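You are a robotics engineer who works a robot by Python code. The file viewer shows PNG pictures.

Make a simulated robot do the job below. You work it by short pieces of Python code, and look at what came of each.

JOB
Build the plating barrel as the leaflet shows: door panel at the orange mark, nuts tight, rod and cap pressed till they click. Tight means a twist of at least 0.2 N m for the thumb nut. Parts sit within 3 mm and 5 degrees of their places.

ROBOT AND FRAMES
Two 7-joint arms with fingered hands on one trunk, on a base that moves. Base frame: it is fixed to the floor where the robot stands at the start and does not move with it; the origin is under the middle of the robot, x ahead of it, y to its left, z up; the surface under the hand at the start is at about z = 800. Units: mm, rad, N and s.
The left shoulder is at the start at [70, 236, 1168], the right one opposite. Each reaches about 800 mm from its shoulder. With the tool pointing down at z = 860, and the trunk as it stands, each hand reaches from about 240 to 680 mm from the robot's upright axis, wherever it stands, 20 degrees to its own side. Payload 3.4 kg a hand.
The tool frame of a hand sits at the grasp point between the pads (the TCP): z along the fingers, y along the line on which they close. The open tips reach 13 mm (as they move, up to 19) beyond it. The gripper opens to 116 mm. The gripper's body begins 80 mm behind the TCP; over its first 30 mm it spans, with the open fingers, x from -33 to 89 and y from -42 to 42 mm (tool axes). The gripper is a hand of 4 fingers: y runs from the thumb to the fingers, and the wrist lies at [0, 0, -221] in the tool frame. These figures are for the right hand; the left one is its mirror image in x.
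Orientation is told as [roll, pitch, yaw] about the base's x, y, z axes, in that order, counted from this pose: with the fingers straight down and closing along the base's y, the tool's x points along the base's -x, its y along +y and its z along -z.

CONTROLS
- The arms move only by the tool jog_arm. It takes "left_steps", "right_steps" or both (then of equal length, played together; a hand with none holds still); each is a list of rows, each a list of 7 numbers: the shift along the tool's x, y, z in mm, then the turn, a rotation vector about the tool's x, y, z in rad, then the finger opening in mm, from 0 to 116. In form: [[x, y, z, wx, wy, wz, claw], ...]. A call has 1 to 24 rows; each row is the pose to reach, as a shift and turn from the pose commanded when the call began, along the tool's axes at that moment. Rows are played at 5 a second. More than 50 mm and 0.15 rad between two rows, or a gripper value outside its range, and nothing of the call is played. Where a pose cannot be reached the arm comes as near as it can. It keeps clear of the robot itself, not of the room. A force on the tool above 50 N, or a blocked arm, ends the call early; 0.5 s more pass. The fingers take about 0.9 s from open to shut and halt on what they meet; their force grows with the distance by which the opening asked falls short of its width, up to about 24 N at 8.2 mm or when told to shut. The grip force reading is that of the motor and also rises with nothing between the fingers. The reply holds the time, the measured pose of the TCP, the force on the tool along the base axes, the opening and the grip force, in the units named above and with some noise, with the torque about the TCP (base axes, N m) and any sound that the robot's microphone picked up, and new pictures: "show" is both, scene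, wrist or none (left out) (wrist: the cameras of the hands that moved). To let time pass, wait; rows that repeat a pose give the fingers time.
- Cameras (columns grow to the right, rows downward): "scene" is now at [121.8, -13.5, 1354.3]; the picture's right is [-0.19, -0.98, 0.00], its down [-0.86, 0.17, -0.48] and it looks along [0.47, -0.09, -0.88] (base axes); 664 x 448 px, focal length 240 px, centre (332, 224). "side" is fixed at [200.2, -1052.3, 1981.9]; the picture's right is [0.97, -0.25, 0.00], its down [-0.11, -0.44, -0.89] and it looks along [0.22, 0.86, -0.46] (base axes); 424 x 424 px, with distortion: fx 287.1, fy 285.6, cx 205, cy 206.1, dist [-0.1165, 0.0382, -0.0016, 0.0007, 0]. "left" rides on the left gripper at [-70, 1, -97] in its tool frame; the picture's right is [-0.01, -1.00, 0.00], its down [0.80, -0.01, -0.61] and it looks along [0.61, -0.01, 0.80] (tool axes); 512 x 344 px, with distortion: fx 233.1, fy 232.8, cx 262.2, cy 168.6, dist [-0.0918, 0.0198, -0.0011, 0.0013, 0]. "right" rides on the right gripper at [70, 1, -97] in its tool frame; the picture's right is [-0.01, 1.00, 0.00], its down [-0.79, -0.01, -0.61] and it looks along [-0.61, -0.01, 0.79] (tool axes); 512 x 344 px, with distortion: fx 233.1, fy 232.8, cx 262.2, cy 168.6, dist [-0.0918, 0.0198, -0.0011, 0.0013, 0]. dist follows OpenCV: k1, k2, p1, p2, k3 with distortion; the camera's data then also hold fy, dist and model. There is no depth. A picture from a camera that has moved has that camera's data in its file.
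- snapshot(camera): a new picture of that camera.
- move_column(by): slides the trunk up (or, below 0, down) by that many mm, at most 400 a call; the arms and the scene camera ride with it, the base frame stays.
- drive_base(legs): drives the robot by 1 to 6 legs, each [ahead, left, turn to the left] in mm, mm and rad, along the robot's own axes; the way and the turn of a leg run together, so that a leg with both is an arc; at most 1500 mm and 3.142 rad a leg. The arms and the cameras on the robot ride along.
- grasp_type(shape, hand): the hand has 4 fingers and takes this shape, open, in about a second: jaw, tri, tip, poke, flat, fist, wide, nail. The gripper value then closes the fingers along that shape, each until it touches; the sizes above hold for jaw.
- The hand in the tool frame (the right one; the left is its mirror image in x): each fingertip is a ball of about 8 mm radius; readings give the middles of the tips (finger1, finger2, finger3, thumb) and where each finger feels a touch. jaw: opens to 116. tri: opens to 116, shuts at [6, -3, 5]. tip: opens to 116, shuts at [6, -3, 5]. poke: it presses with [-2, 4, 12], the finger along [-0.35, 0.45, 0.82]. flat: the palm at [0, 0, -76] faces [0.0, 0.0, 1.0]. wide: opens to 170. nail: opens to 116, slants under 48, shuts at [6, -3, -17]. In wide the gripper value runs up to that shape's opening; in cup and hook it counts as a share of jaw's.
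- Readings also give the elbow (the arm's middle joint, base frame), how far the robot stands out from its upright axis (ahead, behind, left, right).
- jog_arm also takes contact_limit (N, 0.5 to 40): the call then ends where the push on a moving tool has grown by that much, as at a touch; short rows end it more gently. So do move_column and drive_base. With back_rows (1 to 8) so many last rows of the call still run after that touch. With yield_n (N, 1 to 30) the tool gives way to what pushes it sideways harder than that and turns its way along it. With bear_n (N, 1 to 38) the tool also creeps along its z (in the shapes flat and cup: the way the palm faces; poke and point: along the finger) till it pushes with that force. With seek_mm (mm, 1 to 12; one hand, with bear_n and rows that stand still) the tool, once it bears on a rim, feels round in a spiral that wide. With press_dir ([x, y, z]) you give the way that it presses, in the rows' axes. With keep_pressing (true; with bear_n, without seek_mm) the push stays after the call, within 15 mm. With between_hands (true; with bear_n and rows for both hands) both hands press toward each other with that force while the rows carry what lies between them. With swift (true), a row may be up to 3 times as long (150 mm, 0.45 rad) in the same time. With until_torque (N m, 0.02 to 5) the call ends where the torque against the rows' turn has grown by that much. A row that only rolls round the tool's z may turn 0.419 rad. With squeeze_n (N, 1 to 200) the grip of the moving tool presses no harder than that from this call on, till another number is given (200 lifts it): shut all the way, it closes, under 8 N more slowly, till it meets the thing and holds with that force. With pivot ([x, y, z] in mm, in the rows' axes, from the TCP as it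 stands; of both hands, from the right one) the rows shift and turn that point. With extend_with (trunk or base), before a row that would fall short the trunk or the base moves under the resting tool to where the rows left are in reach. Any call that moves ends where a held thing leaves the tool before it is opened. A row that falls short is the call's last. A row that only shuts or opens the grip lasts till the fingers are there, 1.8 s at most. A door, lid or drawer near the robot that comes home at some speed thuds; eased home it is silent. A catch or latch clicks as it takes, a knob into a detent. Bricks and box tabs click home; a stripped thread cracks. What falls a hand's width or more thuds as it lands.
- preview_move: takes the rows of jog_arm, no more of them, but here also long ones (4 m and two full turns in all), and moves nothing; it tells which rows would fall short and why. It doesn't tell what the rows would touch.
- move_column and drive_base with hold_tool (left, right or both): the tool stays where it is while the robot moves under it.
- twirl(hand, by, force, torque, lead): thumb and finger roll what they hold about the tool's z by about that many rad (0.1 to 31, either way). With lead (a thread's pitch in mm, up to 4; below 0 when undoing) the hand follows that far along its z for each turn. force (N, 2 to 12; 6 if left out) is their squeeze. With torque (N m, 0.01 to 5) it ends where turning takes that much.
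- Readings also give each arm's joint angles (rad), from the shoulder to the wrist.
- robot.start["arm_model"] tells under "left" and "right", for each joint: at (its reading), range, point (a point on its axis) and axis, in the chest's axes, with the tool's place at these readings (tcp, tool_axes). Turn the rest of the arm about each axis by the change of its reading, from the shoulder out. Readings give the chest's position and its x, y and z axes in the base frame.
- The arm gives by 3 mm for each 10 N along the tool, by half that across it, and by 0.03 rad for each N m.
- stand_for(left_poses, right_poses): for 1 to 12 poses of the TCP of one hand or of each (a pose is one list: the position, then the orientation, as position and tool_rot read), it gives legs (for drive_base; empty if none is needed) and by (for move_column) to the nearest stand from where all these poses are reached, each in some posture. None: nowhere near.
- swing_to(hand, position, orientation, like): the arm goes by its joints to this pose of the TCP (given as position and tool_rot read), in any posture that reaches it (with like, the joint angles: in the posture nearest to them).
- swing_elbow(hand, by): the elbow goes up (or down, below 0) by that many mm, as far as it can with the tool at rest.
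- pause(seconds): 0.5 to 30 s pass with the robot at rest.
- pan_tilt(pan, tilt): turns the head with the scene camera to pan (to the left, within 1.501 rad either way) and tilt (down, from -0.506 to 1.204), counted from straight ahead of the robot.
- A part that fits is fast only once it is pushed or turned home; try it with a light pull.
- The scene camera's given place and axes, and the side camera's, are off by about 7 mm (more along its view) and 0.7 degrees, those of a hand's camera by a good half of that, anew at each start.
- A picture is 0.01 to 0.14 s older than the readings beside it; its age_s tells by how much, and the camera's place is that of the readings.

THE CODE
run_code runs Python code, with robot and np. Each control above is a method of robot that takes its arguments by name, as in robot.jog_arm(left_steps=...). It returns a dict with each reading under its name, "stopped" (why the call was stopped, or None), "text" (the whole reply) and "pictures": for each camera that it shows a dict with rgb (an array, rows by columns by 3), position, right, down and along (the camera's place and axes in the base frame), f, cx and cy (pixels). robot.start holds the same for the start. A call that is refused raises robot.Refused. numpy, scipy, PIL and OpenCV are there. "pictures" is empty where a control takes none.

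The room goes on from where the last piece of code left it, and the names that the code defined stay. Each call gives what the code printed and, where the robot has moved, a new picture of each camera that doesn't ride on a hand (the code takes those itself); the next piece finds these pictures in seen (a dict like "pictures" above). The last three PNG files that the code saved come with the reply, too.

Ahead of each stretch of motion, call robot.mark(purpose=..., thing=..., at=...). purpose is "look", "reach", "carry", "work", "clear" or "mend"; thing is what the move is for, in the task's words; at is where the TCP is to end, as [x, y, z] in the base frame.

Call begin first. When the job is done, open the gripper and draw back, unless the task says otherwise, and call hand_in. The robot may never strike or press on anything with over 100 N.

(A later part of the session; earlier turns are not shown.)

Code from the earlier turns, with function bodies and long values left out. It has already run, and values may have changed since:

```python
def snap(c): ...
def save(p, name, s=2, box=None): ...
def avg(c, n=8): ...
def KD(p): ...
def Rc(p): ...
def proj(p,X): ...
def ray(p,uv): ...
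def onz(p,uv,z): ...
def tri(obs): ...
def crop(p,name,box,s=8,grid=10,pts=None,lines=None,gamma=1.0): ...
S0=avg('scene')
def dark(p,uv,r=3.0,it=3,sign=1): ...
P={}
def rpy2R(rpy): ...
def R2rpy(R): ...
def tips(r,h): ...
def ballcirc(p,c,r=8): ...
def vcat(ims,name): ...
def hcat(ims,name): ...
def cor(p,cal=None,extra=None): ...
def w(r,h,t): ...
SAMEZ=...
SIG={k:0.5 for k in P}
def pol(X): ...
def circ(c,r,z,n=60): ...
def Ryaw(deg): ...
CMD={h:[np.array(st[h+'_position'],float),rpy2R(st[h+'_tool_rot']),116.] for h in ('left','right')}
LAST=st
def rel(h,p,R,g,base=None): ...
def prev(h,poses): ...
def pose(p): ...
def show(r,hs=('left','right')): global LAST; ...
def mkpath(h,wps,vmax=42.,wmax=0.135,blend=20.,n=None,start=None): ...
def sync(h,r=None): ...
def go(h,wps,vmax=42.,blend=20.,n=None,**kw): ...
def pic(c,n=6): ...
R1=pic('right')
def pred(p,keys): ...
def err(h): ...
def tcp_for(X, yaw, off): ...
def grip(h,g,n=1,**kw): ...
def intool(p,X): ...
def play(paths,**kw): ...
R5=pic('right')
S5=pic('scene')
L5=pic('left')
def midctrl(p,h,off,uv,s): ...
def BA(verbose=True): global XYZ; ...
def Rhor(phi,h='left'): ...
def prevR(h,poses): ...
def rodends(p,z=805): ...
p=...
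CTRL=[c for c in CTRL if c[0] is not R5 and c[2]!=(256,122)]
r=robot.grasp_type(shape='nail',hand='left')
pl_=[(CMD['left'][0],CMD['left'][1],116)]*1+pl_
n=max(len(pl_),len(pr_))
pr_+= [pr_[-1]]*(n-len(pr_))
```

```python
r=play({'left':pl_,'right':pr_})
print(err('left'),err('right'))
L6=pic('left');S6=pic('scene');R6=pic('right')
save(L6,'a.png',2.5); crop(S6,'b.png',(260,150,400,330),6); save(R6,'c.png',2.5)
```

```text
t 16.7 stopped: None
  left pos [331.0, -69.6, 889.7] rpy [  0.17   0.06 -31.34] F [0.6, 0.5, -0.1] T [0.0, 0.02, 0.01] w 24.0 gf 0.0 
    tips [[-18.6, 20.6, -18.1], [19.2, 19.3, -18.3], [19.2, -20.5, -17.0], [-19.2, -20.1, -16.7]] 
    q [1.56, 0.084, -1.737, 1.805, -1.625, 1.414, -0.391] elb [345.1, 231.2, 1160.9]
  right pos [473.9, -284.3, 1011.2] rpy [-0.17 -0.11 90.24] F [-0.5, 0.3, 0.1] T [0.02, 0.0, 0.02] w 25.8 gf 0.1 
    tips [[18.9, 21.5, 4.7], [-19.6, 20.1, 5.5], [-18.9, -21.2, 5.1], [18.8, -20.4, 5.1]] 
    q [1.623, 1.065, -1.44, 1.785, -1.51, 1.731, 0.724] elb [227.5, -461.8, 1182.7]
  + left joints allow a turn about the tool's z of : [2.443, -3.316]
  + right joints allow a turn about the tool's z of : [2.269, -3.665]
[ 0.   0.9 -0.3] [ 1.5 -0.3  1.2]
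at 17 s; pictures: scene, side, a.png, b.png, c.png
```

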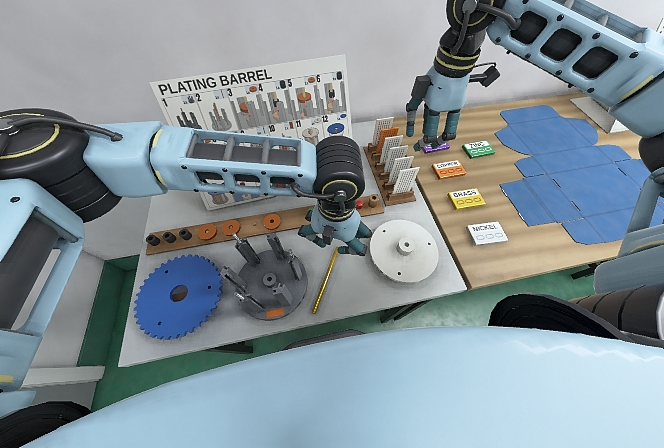

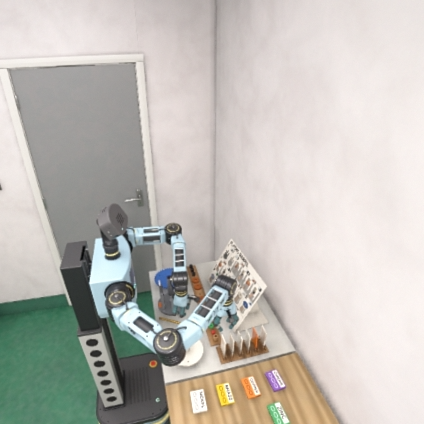

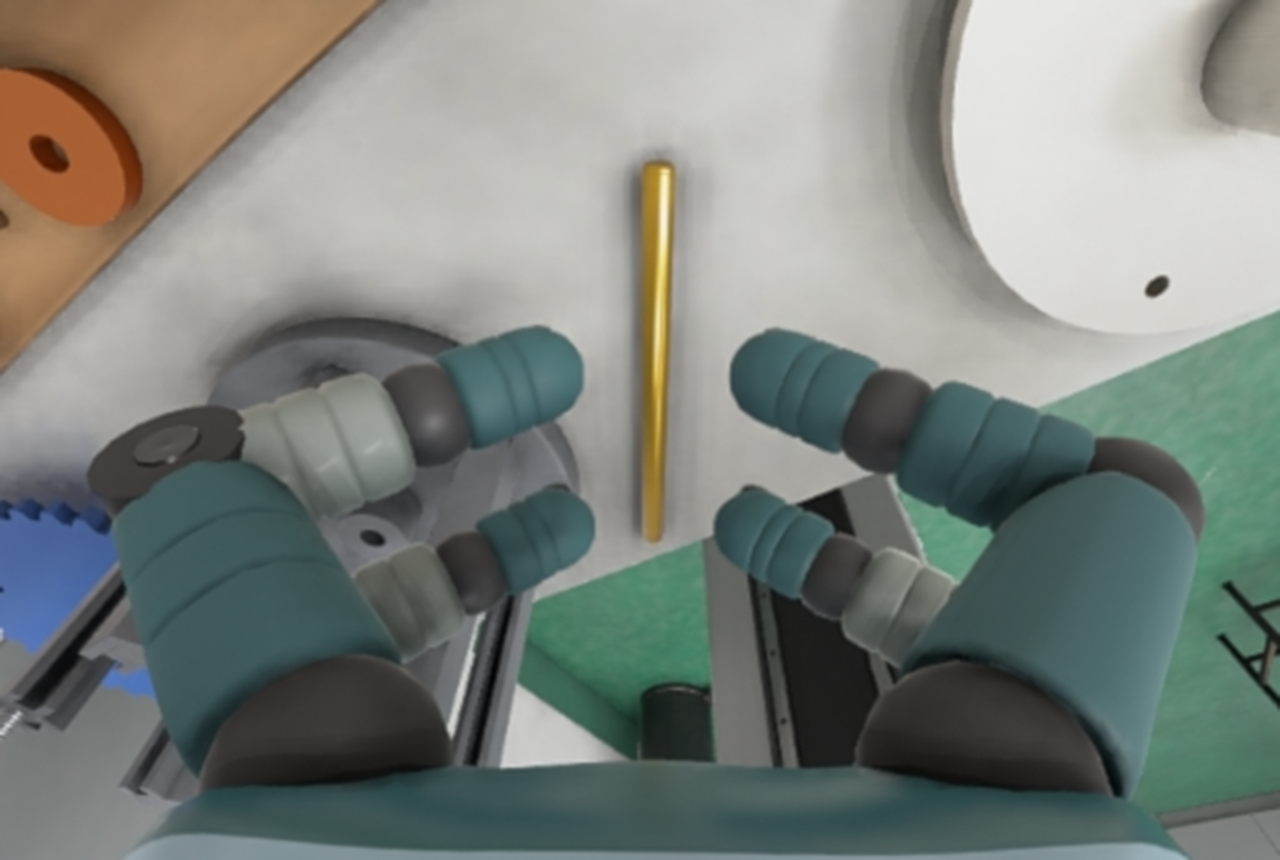

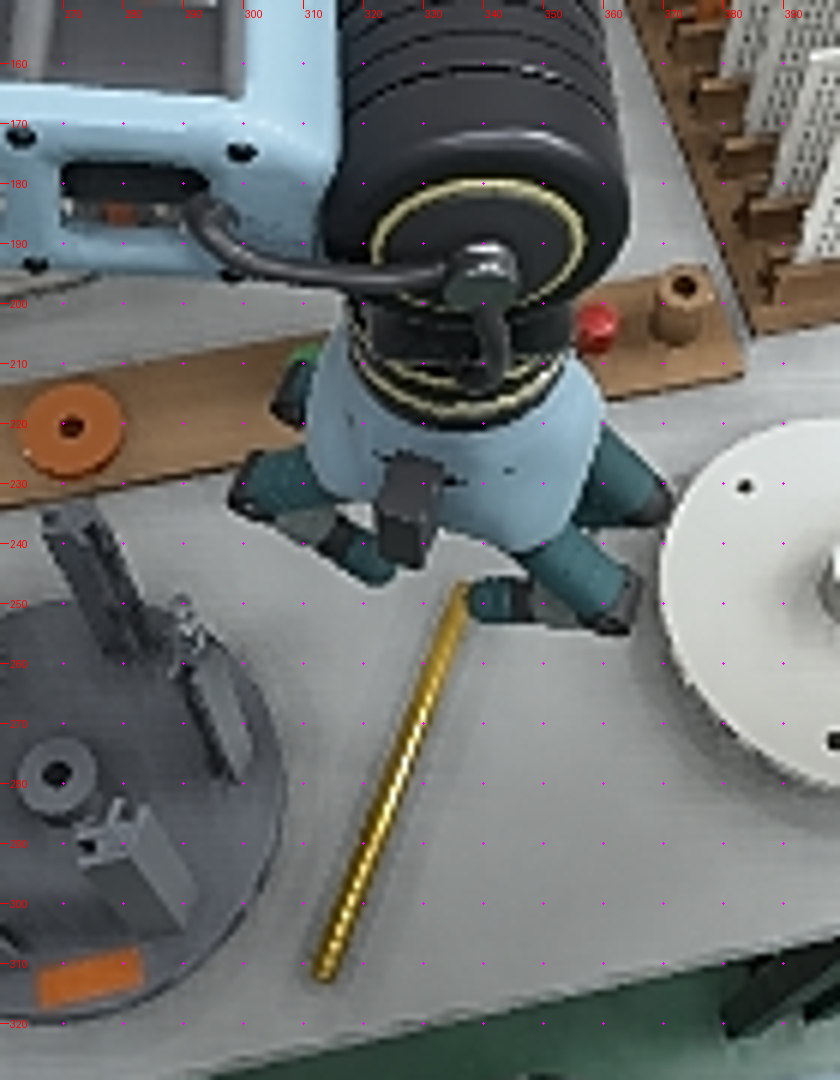

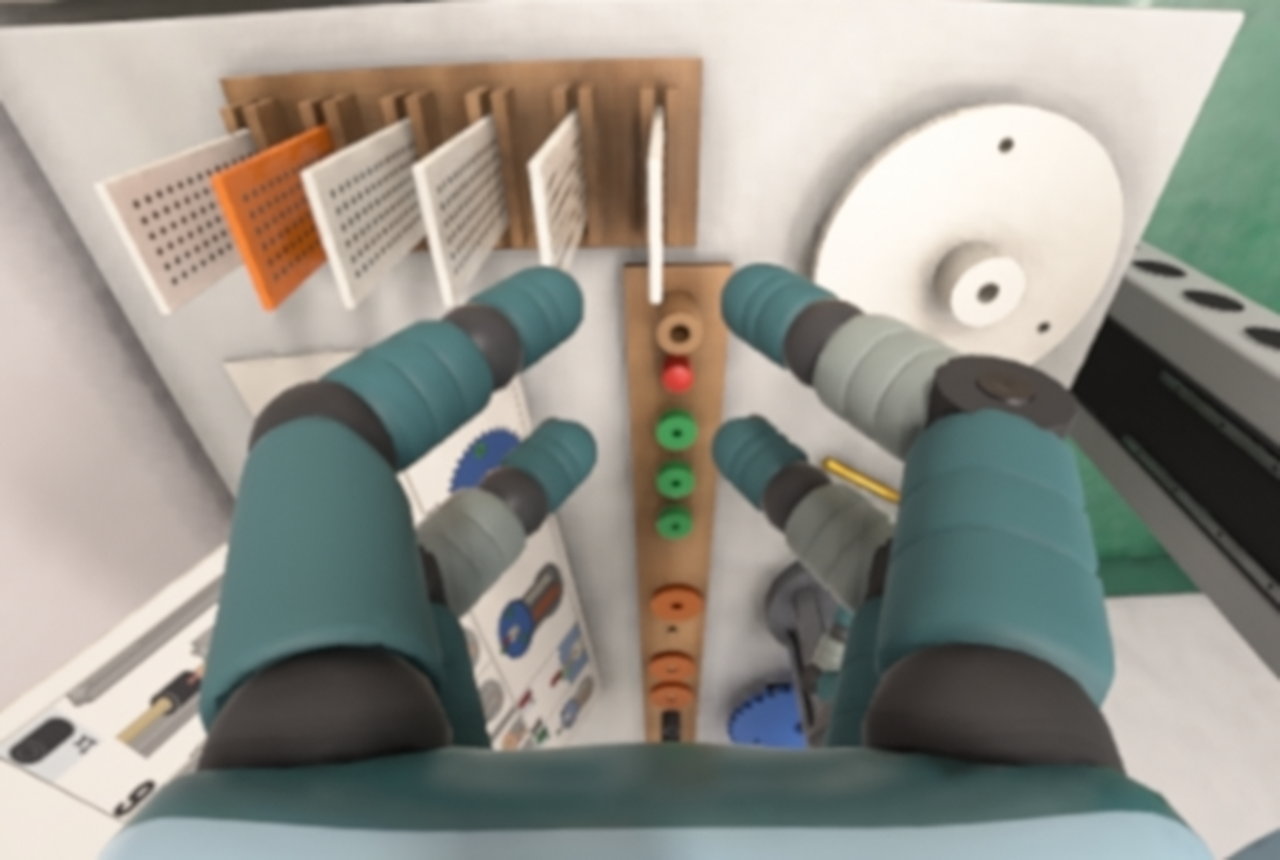

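```python
def addobs(p,spec):
    pr=pred(p,list(spec))
    for k,rad in spec.items():
        uv=dark(p,pr[k],rad,it=5); print(k,pr[k],np.array(uv)); P[k].append((p,uv))
crop(R6,'a.png',(30,20,300,260),5,pts=list(pred(R6,XYZ).values()))
a=crop(L6,'b.png',(245,55,280,85),14,grid=5); b=crop(L6,'b.png',(245,195,280,225),14,grid=5); hcat([a,b],'b.png')
pr=pred(L6,XYZ); print({k:v for k,v in pr.items() if 0<v[0]<512 and 0<v[1]<344})
crop(L6,'c.png',(0,0,512,344),3,grid=0,pts=list(pr.values()))
```

```text
{'d3': array([24.12, 64.26]), 'hub': array([151.42, 214.94]), 'g1': array([  2.12, 234.75]), 'g2': array([ 78.02, 238.01]), 'g3': array([ 77.04, 274.28])}
at 17 s; pictures: a.png, b.png, c.png
```

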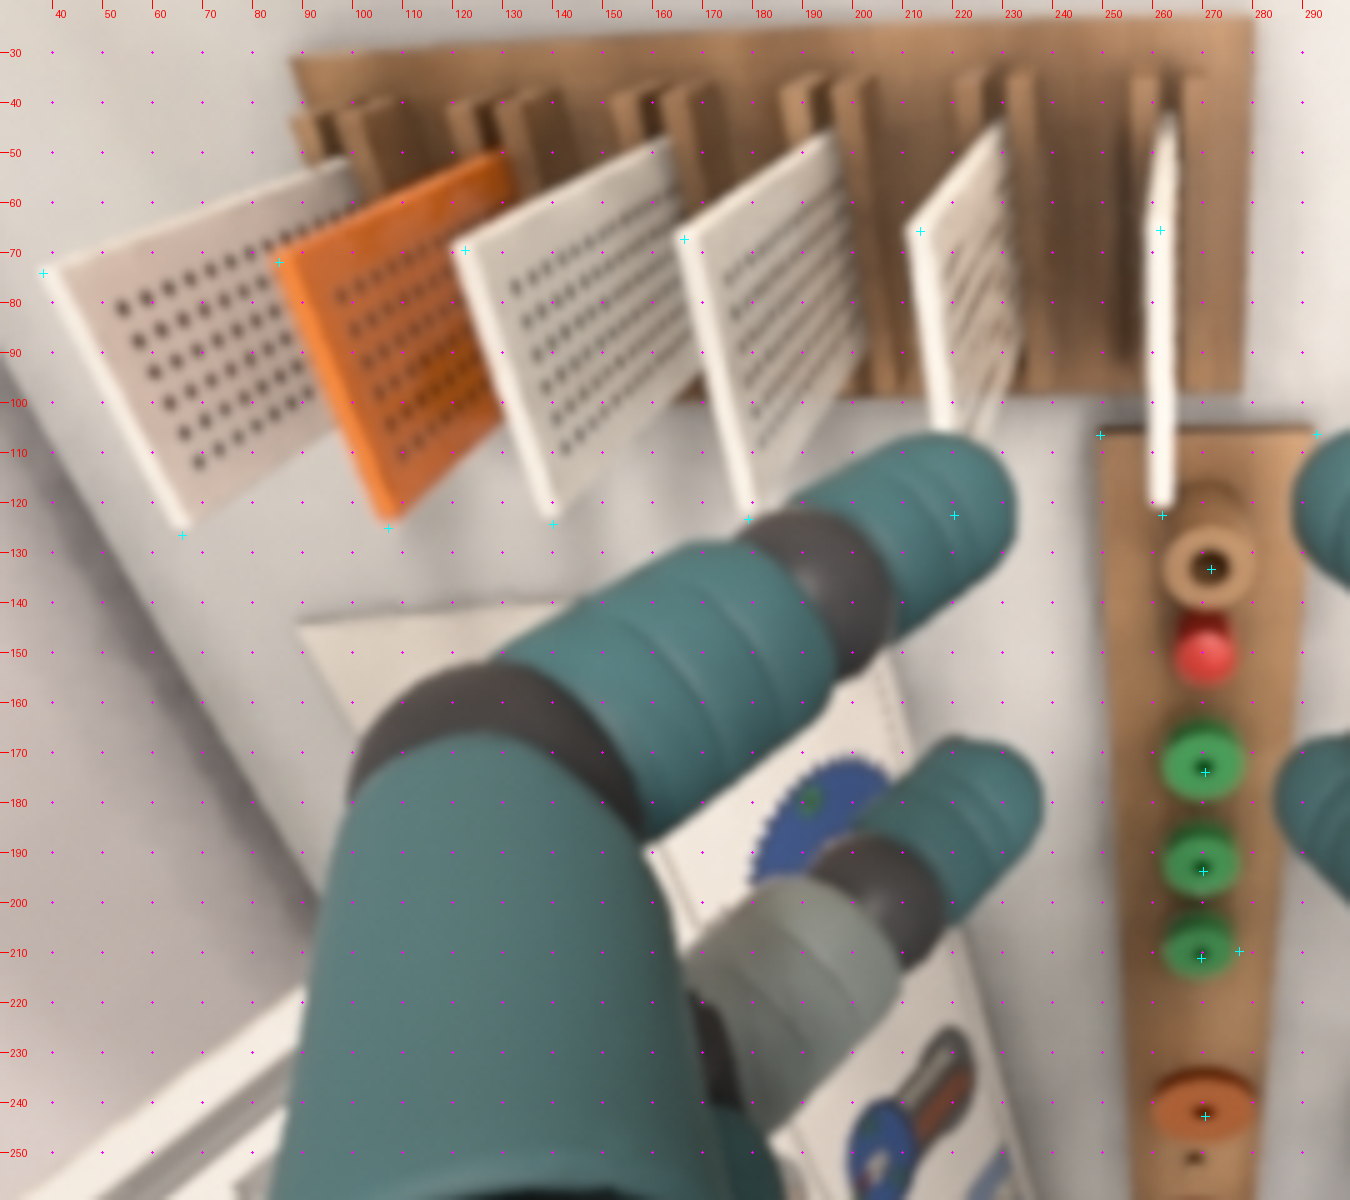

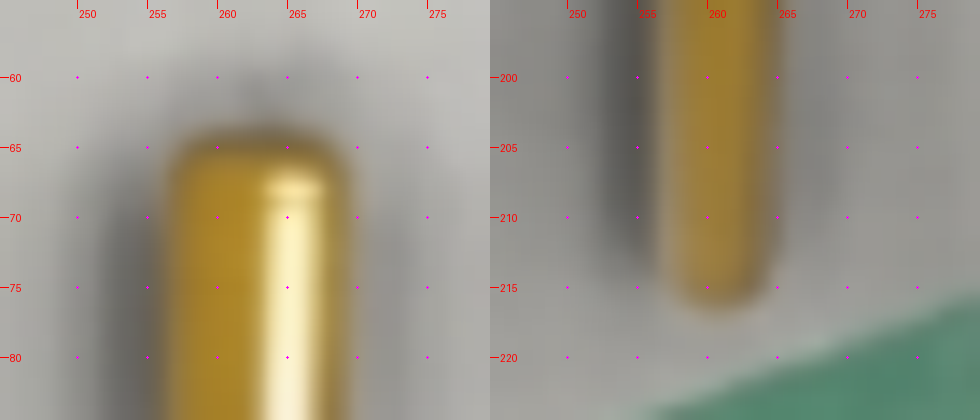

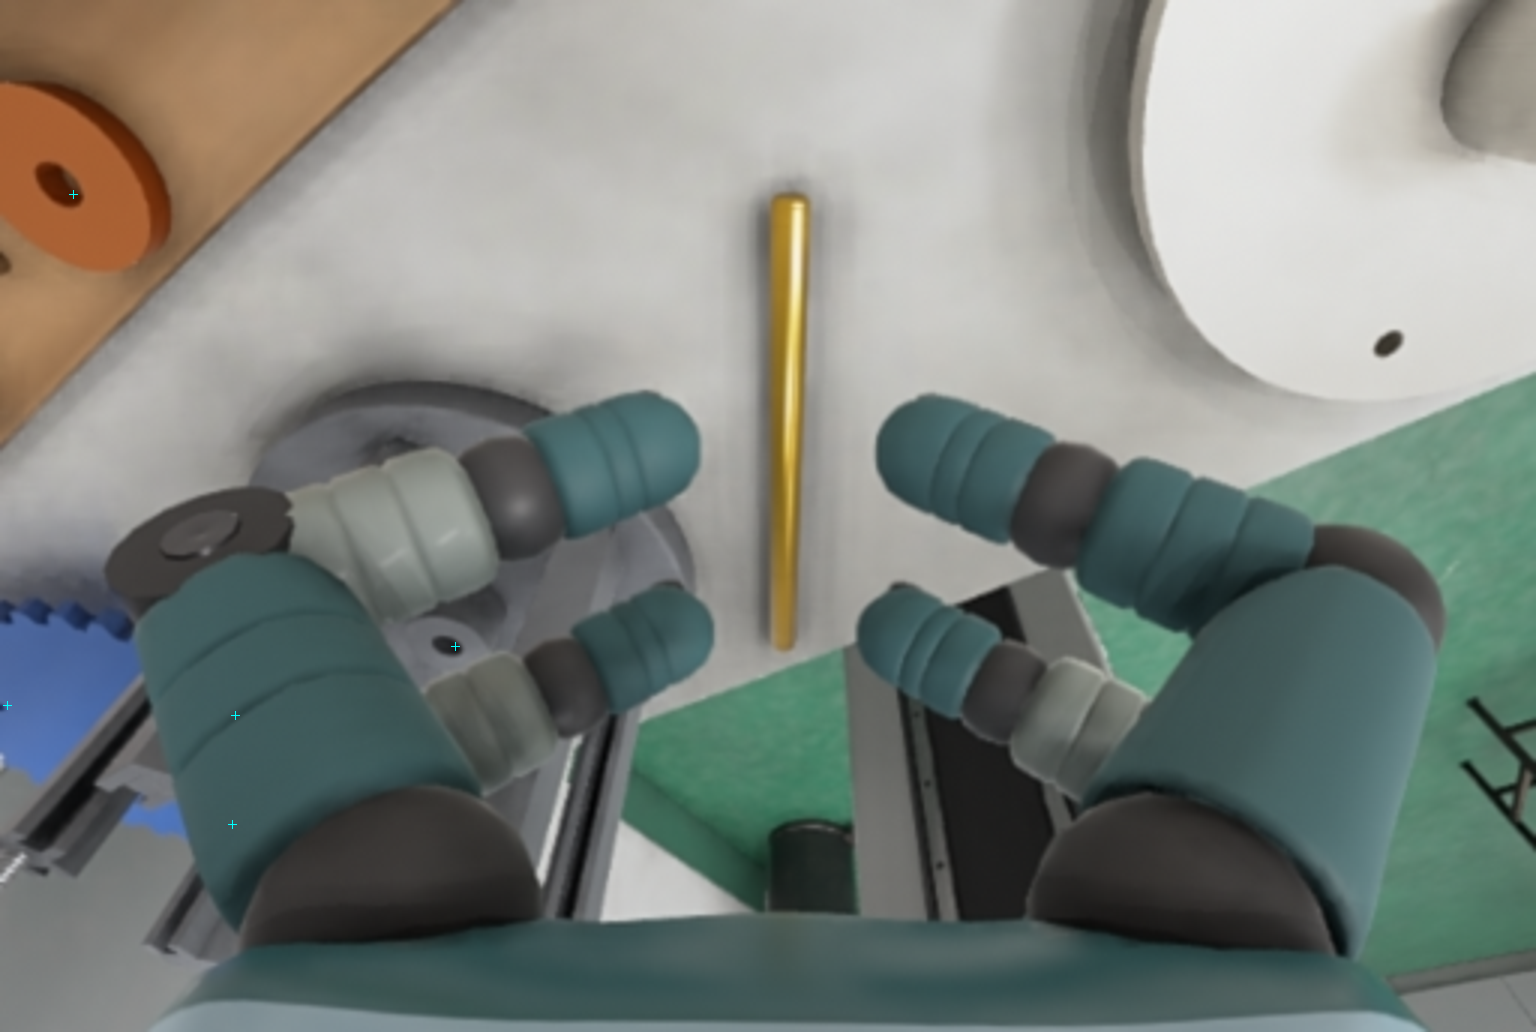

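```python
P['d3'].append((L6,(19.3,61.2))); P['hub'].append((L6,dark(L6,(149,215),6,5)))
P['w3']=[(S0,dark(S0,(399.2,273))),(S5,dark(S5,(399.2,273))),(L6,dark(L6,(462.5,114.2),6.5,5))]; SIG['w3']=.3; SAMEZ[4].append('w3')
for k,uv in dict(n3=(270.3,172.8),n2=(270,192.8),n1=(269.7,210),d3=(270.4,242)).items(): P[k].append((R6,dark(R6,uv,2.6,5)))
P['hold'].append((R6,dark(R6,(271.5,133),5.5,5)))
P['w2'].append((R6,dark(R6,(402,57.5),4.5,5))); P['wc'].append((R6,dark(R6,(395,116.5),6,5))); P['w3'].append((R6,dark(R6,(417,130.5),3.7,5)))
for k,uv in dict(p1a=(261.8,121),p1b=(261.6,64.5),p2b=(213.3,64.5),p3b=(166.5,66),p4a=(140,123.3),p4b=(122,68),p5a=(107.5,124),p5b=(85.7,70.3),p6a=(66.5,125),p6b=(39,72.3)).items(): P[k].append((R6,uv))
P['hold']=[o for o in P['hold'] if o[0] is R6 or o[0] is R1]+[(S6,dark(S6,(373.7,197),2.8)),(L5,(481.3,85.3))]
SIG['hold']=.4
midctrl(L6,'left',(-18.9,0.2,-17.4),(262.7,150.5),(1,2.5));midctrl(L6,'left',(19.2,-0.6,-17.6),(261.9,211),(1,2.5))
midctrl(R6,'right',(18.9,0.5,4.9),(260.4,122),(1,2));midctrl(R6,'right',(-19.2,-0.5,5.3),(261.3,181),(1,2))
BA()
q=cor(L6)
rF=onz(q,(263.1,64.4),805)[0]; rN=onz(q,(260.8,215.8),805)[0]; d=rF-rN; print(rF,rN,np.linalg.norm(d),np.degrees(np.arctan2(d[1],d[0])),intool(L6,rF),intool(L6,rN))
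print('dia',np.linalg.norm(onz(q,(256.3,75),805)-onz(q,(269.6,75),805)))
print(rodends(S6))
```

```text
ctrl right (260, 123) [-1.9 -3.2]
  ctrl right (258.8, 123) [ 2.3  -0.05]
  ctrl right (261.3, 181) [-1.81  0.29]
cost 49.38554673527712 228
scene [3.47 3.14 5.04] [-1.14 -0.79 -0.59] sd [1.28 1.4  0.68] [0.15 0.13 0.09]
left [-0.92 -0.74 -0.24] [-0.08  0.01  0.34] sd [0.43 0.52 0.52] [0.13 0.09 0.09]
right [ 0.44  2.2  -0.12] [-0.12 -0.31 -0.38] sd [0.39 0.49 0.62] [0.08 0.09 0.08]
sp1 [459.9  352.19 829.52] [1.04 1.1  1.31]
sp2 [460.36 314.61 829.5 ] [1.   1.01 1.31]
sp3 [460.42 277.32 829.49] [0.97 0.94 1.31]
d1 [460.18 226.75 816.82] [0.95 0.82 0.76]
d2 [460.46 169.05 816.77] [0.78 0.72 0.75]
d3 [456.97  66.4  816.84] [0.52 0.43 0.66]
n1 [460.07 -39.84 823.36] [0.42 0.38 0.64]
n2 [460.07 -82.66 823.35] [0.4  0.38 0.64]
n3 [ 460.06 -125.54  823.35] [0.38 0.38 0.64]
rod [ 460.12 -204.67  971.24] [0.59 0.44 1.28]
hub [299.52  80.54 836.53] [0.5  0.45 0.71]
g1 [365.73 305.   828.73] [0.8  0.69 0.87]
g2 [310.41 210.57 828.53] [0.74 0.57 0.88]
g3 [256.07 305.   828.55] [0.87 0.72 0.9 ]
w1 [ 365.44 -202.82  828.39] [0.4  0.39 0.68]
w2 [ 310.53 -297.94  828.45] [0.5  0.48 0.69]
wc [ 310.39 -234.57  852.11] [0.46 0.45 0.69]
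stA [352.75 113.81 959.63] [0.98 0.64 0.87]
stB [244.16 111.52 959.47] [0.95 0.87 0.87]
stC [300.15  17.21 959.41] [0.96 0.73 0.87]
trayR1 [ 430.33 -229.65  807.08] [0.52 0.56 0.97]
trayL1 [431.23 372.54 807.06] [1.12 1.14 1.  ]
trayL2 [488.94 372.86 807.07] [1.08 1.13 1.  ]
p1a [ 472.73 -259.28  915.73] [0.4  0.44 0.76]
p1b [ 472.58 -308.63  915.81] [0.4  0.46 0.76]
p2a [ 510.35 -259.67  915.8 ] [0.55 0.5  0.78]
p3a [ 548.43 -259.85  915.81] [0.65 0.54 0.78]
p4a [ 585.93 -259.57  915.82] [0.64 0.59 0.77]
p5a [ 618.45 -259.72  915.8 ] [0.74 0.63 0.77]
p5b [ 618.31 -309.03  915.79] [0.7  0.57 0.77]
p6a [ 661.44 -259.92  915.78] [0.87 0.66 0.78]
p6b [ 661.57 -309.42  915.78] [0.85 0.62 0.78]
trayR2 [ 489.27 -229.68  807.03] [0.64 0.68 0.98]
p2b [ 510.52 -309.22  915.77] [0.49 0.51 0.77]
p3b [ 548.49 -309.29  915.8 ] [0.55 0.54 0.77]
p4b [ 585.81 -309.32  915.78] [0.64 0.57 0.78]
hold [ 460.03 -205.06  838.89] [0.46 0.51 1.  ]
w3 [ 255.51 -202.77  828.44] [0.51 0.45 0.66]
[356.33 -84.72 805.  ] [213.13   2.46 805.  ] 167.64780241188623 -31.3335264653576 [-29.58   0.01  84.67] [138.06  -0.01  84.84]
dia 10.170195771388695
(array([218.03,  -1.91]), array([349.42, -81.02]), np.float64(-31.05267162614753))
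at 17 s; pictures: none, as the robot has not moved
```

```python
e=err('left'); xh=CMD['left'][1][:,0]
T=np.array(LAST['left_position'])+8.5*xh; T[2]=797
r=go('left',[(T+[0,0,40]-e,None,22),(T-e,None,20)],vmax=30)
r=grip('left',20,n=3,bear_n=3); sync('left')
L7=pic('left'); save(L7,'a.png',2.5)
```

```text
t 18.1 stopped: None
  left pos [322.9, -66.4, 797.5] rpy [  0.17   0.17 -31.34] F [-0.7, -0.3, 0.3] T [0.01, -0.02, -0.01] w 20.5 gf 0.2 
    tips [[-19.2, 19.2, -17.0], [18.9, 18.9, -16.6], [19.3, -17.7, -17.9], [-19.1, -18.6, -17.2]] 
    q [1.414, 0.051, -1.902, 1.728, -1.792, 1.269, -0.379] elb [337.1, 224.1, 1117.4]
  + left joints allow a turn about the tool's z of : [2.618, -4.014]
  cmd [323.74 -66.08 797.3 ] [  0.    0.  -31.3] err [-0.84 -0.32  0.2 ] [ 0.24  0.06 -0.04]
t 19.0 stopped: None
  left pos [323.5, -66.1, 795.2] rpy [  0.17   0.17 -31.34] F [0.4, -0.7, 0.0] T [0.02, 0.01, -0.01] w 20.5 gf 0.2 
    tips [[-19.2, 19.2, -17.0], [18.9, 18.9, -16.6], [19.3, -17.7, -17.9], [-19.1, -18.6, -17.2]] 
    q [1.408, 0.049, -1.906, 1.723, -1.796, 1.265, -0.379] elb [340.0, 221.3, 1116.1]
  + left_mean force : [-0.17, -0.25, -0.09]
  + right_mean force : [-0.05, 0.09, -0.11]
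  + left joints allow a turn about the tool's z of : [2.618, -4.014]
at 19 s; pictures: scene, side, a.png
```

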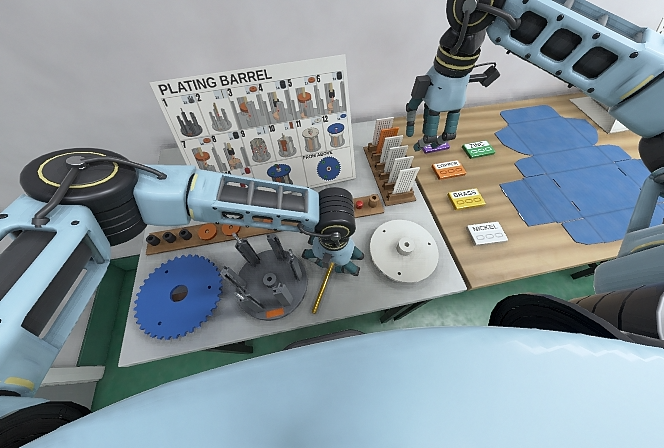

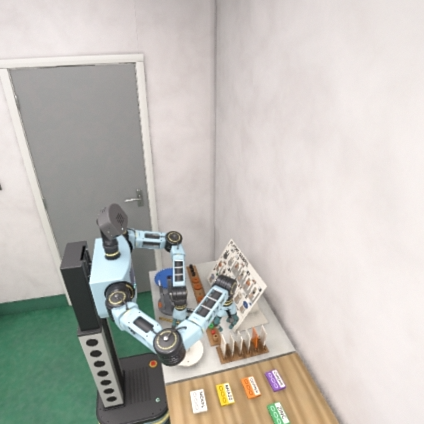

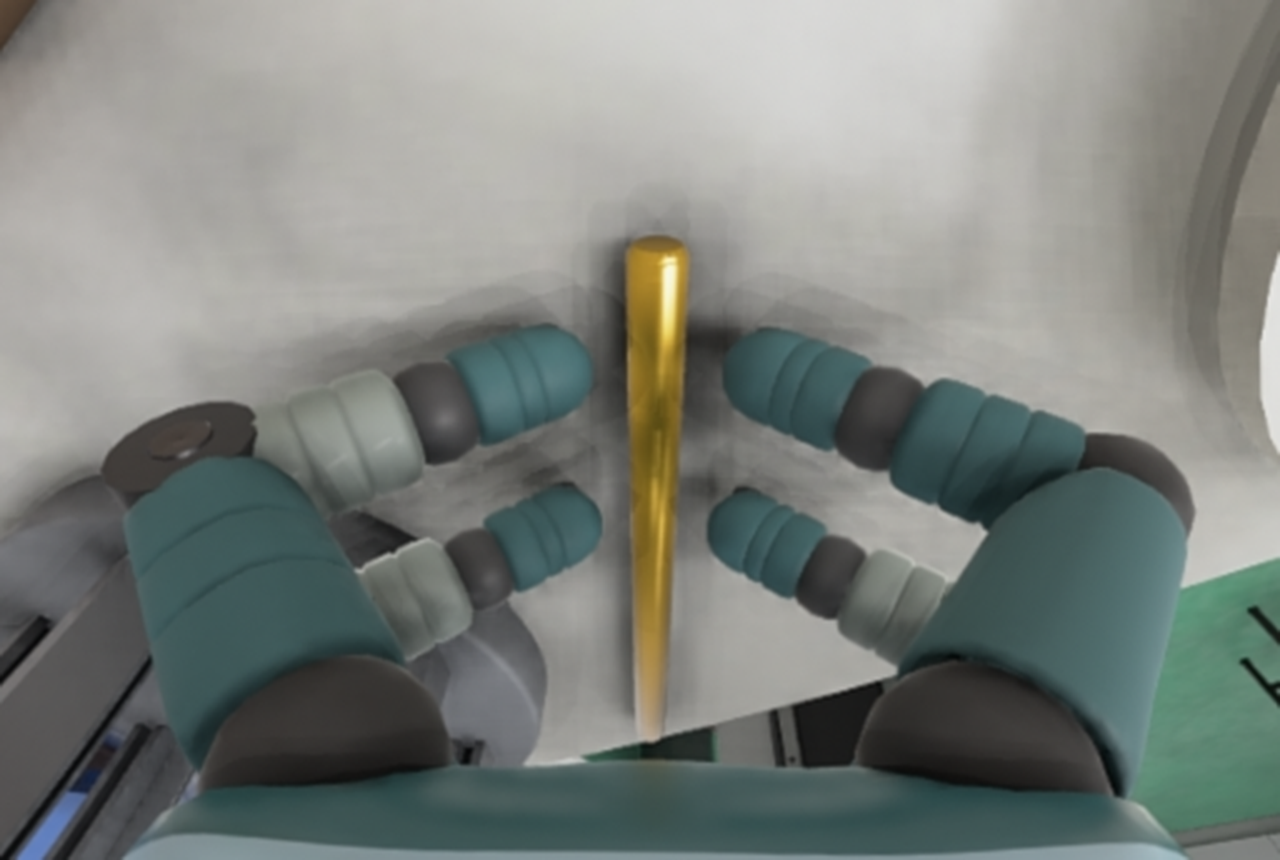

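```python
r=grip('left',20,n=7,bear_n=3); sync('left')
if r['left_mean force'][2]>1 or r['left_ft_force'][2]>2:
    r=grip('left',0,n=3,bear_n=3,squeeze_n=8); sync('left')
L8=pic('left'); save(L8,'a.png',2.5)
```

```text
t 21.0 stopped: None
  left pos [321.5, -65.7, 791.4] rpy [  0.17   0.17 -31.34] F [-0.1, -0.1, 1.7] T [-0.04, -0.02, 0.04] w 20.9 gf 0.2 
    tips [[-19.4, 17.1, -18.0], [18.8, 17.8, -17.2], [19.1, -17.3, -17.3], [-19.0, -18.1, -16.8]] 
    q [1.403, 0.049, -1.911, 1.719, -1.801, 1.258, -0.38] elb [336.6, 223.0, 1114.0]
  + left_mean force : [-0.12, 0.05, 1.11]
  + left_touch : [None, [17.8, 16.5, -8.2], [17.6, -16.4, -8.0], [-19.3, -15.6, -7.9]]
  + right_mean force : [0.02, -0.31, -0.06]
  + left joints allow a turn about the tool's z of : [2.618, -4.014]
t 22.6 stopped: None
  left pos [323.0, -65.3, 791.6] rpy [  0.17   0.06 -31.34] F [0.0, 0.4, 2.9] T [-0.03, 0.02, 0.01] w 5.5 gf 7.7 
    tips [[-19.3, 10.0, -18.4], [18.9, 9.5, -18.8], [18.4, -9.8, -18.1], [-19.4, -11.0, -18.3]] 
    q [1.401, 0.049, -1.913, 1.717, -1.803, 1.258, -0.38] elb [336.6, 223.0, 1114.0]
  + left_mean force : [0.08, 0.23, 1.42]
  + left_touch : [[-18.8, 5.2, -16.4], [19.8, 4.9, -15.7], [18.7, -5.0, -16.3], [-18.9, -4.5, -15.9]]
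  + right_mean force : [-0.09, -0.18, 0.03]
  + left joints allow a turn about the tool's z of : [2.618, -4.014]
at 23 s; pictures: scene, side, a.png
```

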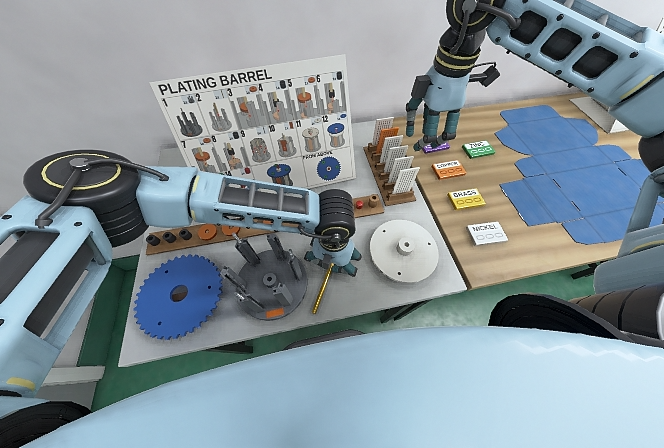

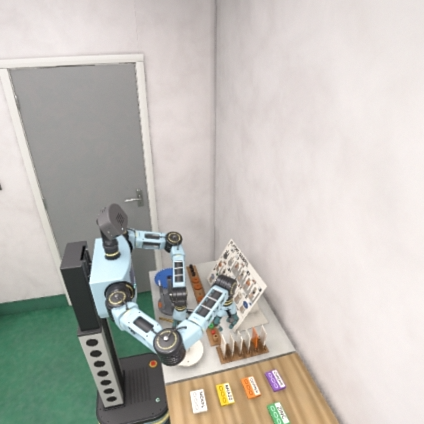

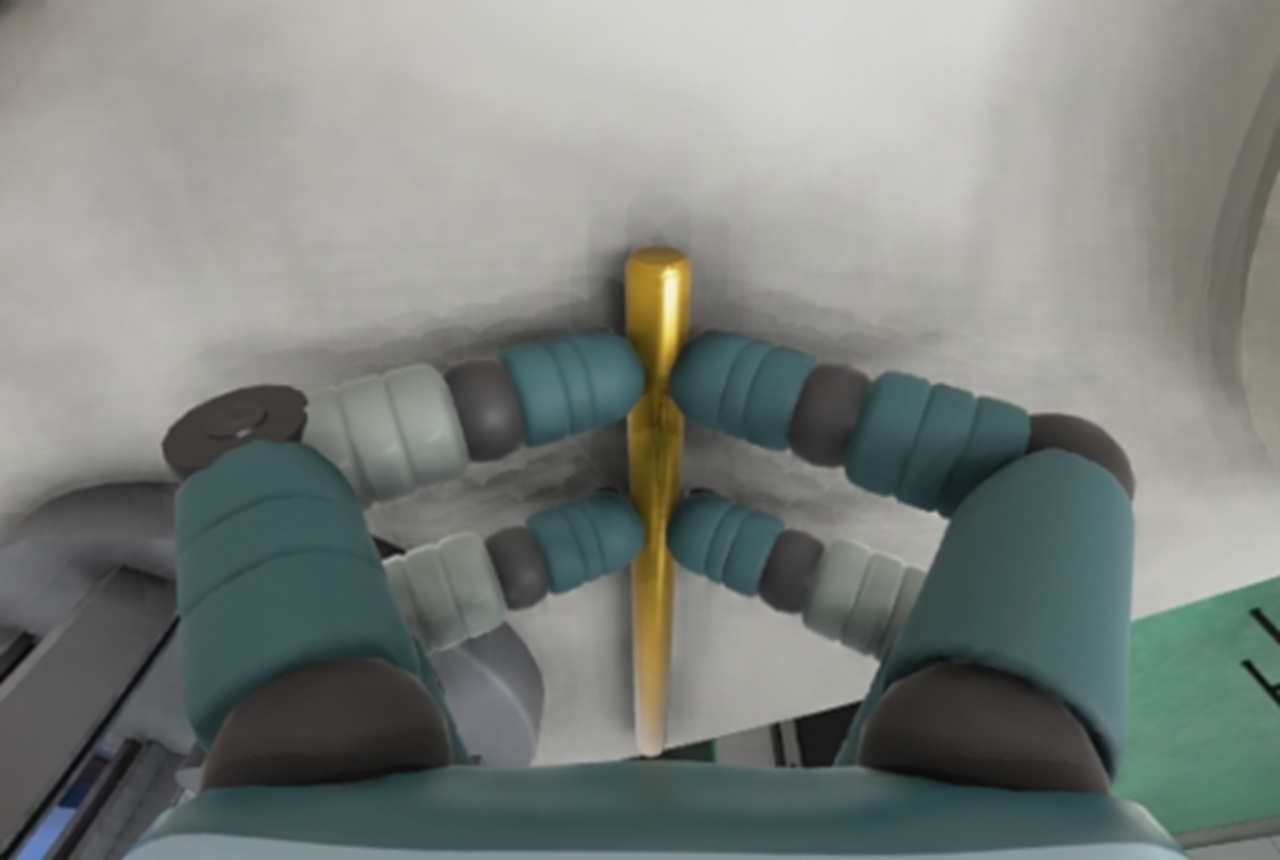

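```python
p=CMD['left'][0].copy()
r=play({'left':[(p+[0,0,z],CMD['left'][1],0) for z in (2,6,11,15,15,15,15)]})
L9=pic('left'); save(L9,'a.png',2.5)
S9=pic('scene'); crop(S9,'b.png',(280,220,400,340),8)
```

```text
t 24.0 stopped: stopped in row 5 (left hand): the held thing left the tool; the commanded pose is now the measured one
  left pos [323.0, -66.2, 801.3] rpy [  0.17   0.17 -31.34] F [0.1, 0.3, 0.2] T [-0.02, -0.01, 0.01] w 0.1 gf 7.2 
    tips [[-18.7, 7.7, -17.4], [18.7, 6.5, -17.5], [18.6, -7.0, -17.1], [-19.0, -7.0, -17.7]] 
    q [1.419, 0.054, -1.895, 1.735, -1.785, 1.276, -0.377] elb [340.4, 225.0, 1117.4]
  + left joints allow a turn about the tool's z of : [2.618, -4.014]
  + stopped in row 5 (left hand) : the held thing left the tool; the commanded pose is now the measured one
at 24 s; pictures: scene, side, a.png, b.png
```

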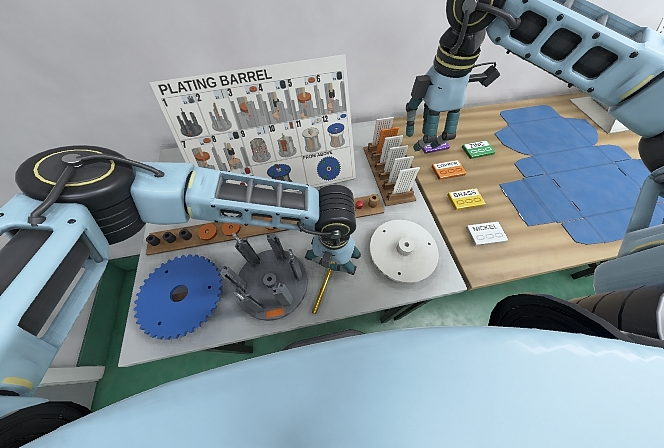

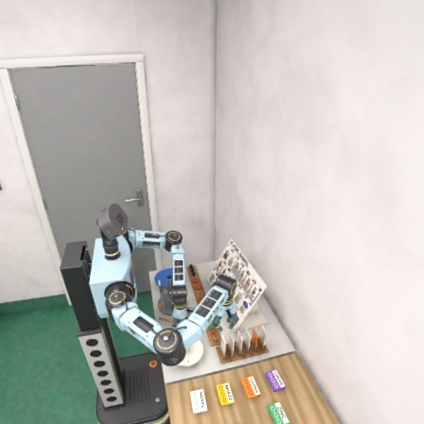

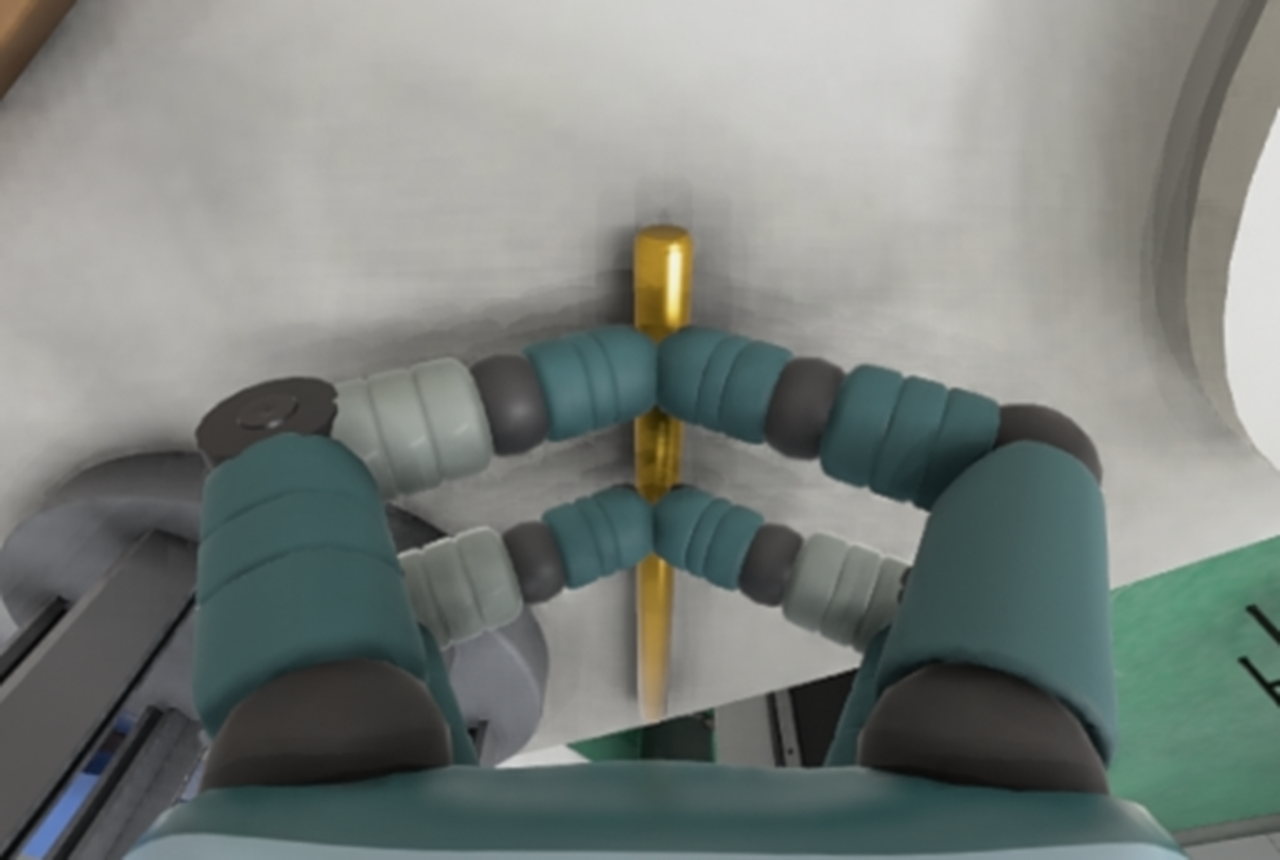

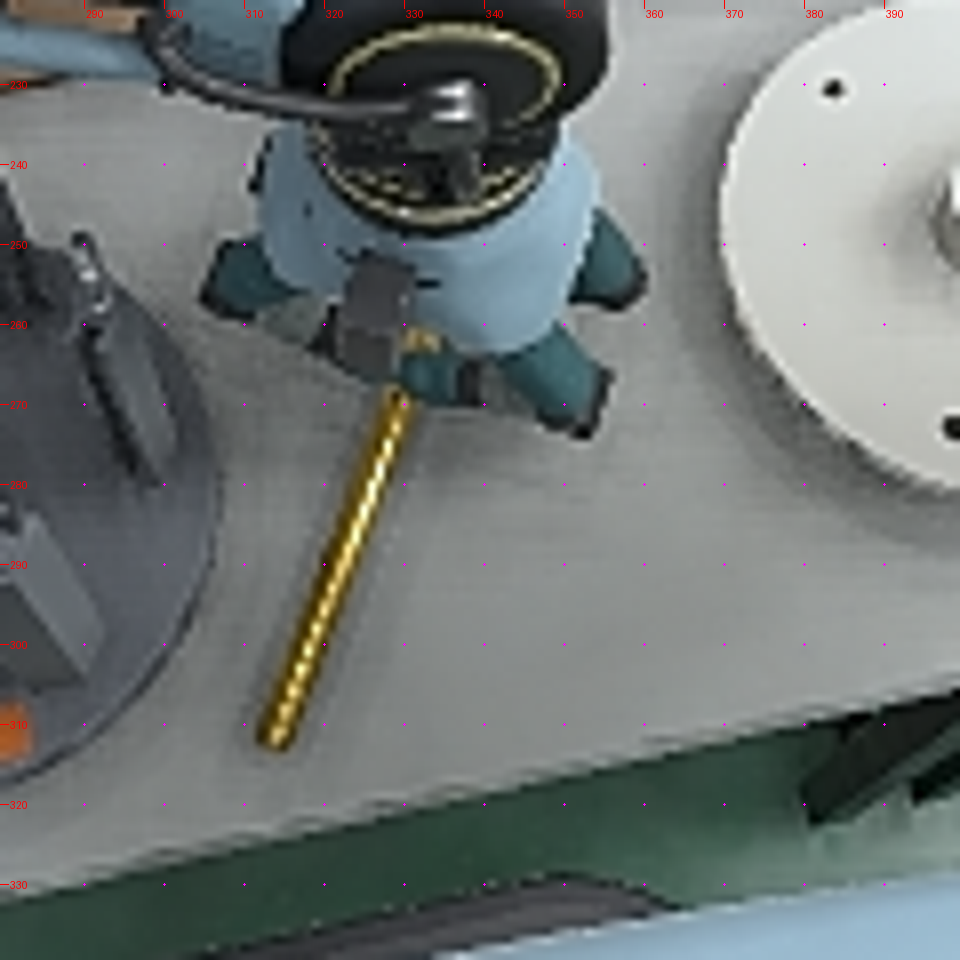

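```python
p=CMD['left'][0].copy()
r=go('left',[(p+[0,0,52],None,30)],vmax=30)
r=robot.grasp_type(shape='jaw',hand='left'); show(r,['left']); CMD['left'][2]=116
L10=pic('left'); save(L10,'a.png',2.5); S10=pic('scene')
```

```text
t 25.3 stopped: None
  left pos [321.2, -64.6, 854.0] rpy [  0.17   0.06 -31.34] F [-1.0, -0.7, -0.2] T [0.03, 0.0, 0.02] w 29.3 gf 0.0 
    tips [[-18.8, 22.4, -16.7], [18.8, 23.4, -16.2], [19.4, -23.0, -17.0], [-18.8, -23.7, -17.7]] 
    q [1.504, 0.087, -1.805, 1.819, -1.702, 1.358, -0.363] elb [343.7, 232.8, 1145.7]
  + left joints allow a turn about the tool's z of : [2.618, -3.665]
  cmd [323.  -66.2 853.3] [  0.17   0.17 -31.34] err [-1.8  1.6  0.7] [-0.06 -0.1   0.  ]
t 26.2 stopped: None
  left pos [321.2, -64.7, 853.9] rpy [  0.17   0.17 -31.34] F [1.0, -0.5, 0.3] T [0.01, 0.03, 0.01] w 113.7 gf 0.1 
    tips [[-18.1, 62.8, 5.1], [18.7, 63.1, 4.4], [19.4, -63.2, 6.1], [-18.8, -64.7, 5.4]] 
    q [1.503, 0.087, -1.805, 1.817, -1.7, 1.358, -0.365] elb [343.7, 232.8, 1145.7]
at 26 s; pictures: scene, side, a.png
```

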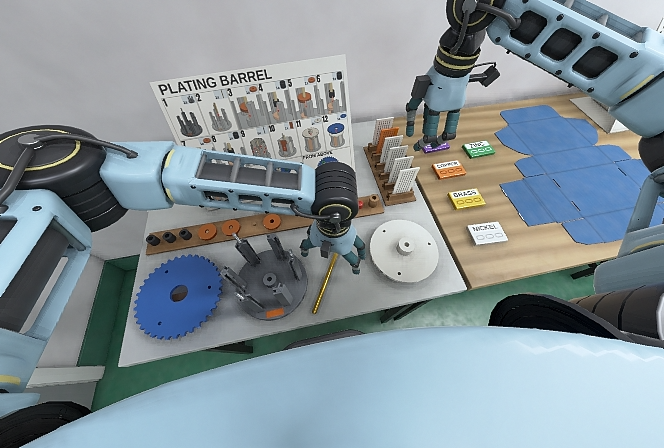

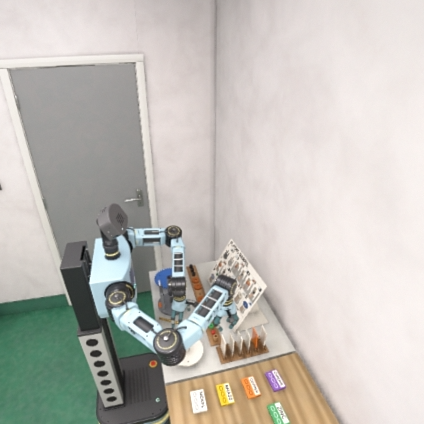

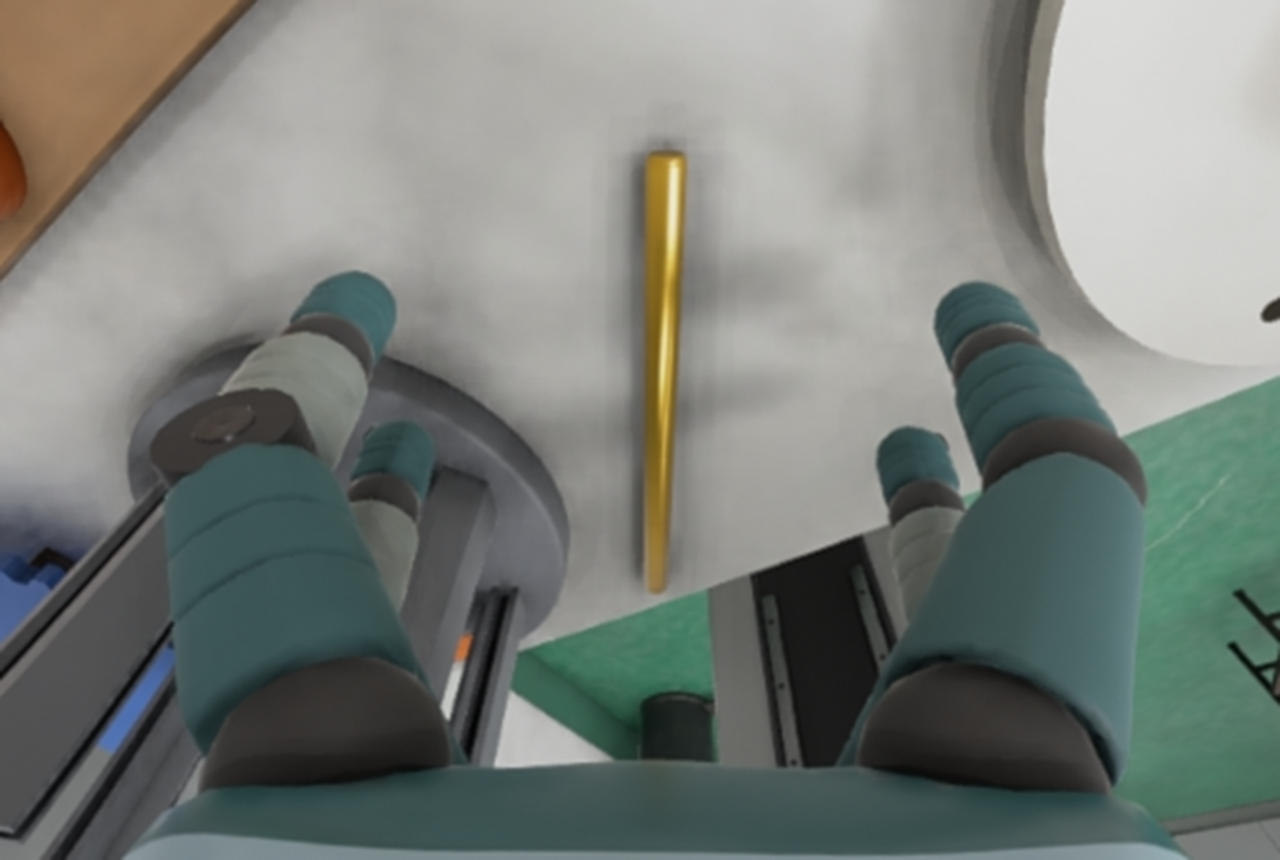

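```python
q=cor(L10)
def rodline_u(p,v,u0=240,u1=290):
    a=p['rgb'].astype(float)[v-1:v+2,u0:u1].mean(0); s=np.clip((a[:,0]+a[:,1])/2-a[:,2]-15,0,25)/25
    return (s*np.arange(u0,u1)).sum()/s.sum(), s.sum()
pts=[]
for v in (70,100,140,180,225):
    u,wd=rodline_u(L10,v); X=onz(q,(u,v),805.6)[0]; pts.append(X); print(v,u,wd,X,intool(L10,X))
for uv,z in (((266.3,61.5),805.6),((261.7,235.8),805.6),((194.5,193.5),815.5),((197,203),815.5),((175,186.5),815.5)):
    X=onz(q,uv,z)[0]; print(uv,X,intool(L10,X))
crop(L10,'a.png',(140,150,290,310),6)
```

```text
70 265.95223654283546 17.586666666666666 [349.28 -83.27 805.6 ] [-33.79  -1.4   48.19]
100 265.13593037712394 16.086666666666666 [333.21 -73.43 805.6 ] [-14.94  -1.35  48.25]
140 264.2388836329234 14.093333333333334 [307.68 -57.95 805.6 ] [14.91 -1.41 48.34]
180 263.1903171953255 11.98 [275.58 -38.32 805.6 ] [52.54 -1.35 48.45]
225 262.07790262172284 8.9 [226.7   -8.51 805.6 ] [109.79  -1.3   48.63]
(266.3, 61.5) [353.44 -85.89 805.6 ] [-38.7   -1.48  48.18]
(261.7, 235.8) [212.05   0.57 805.6 ] [127.03  -1.18  48.68]
(194.5, 193.5) [298.12  12.83 815.5 ] [59.92 54.1  38.74]
(197, 203) [288.63  18.27 815.5 ] [70.86 53.8  38.77]
(175, 186.5) [311.8   21.58 815.5 ] [52.79 68.69 38.76]
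at 26 s; pictures: a.png
```

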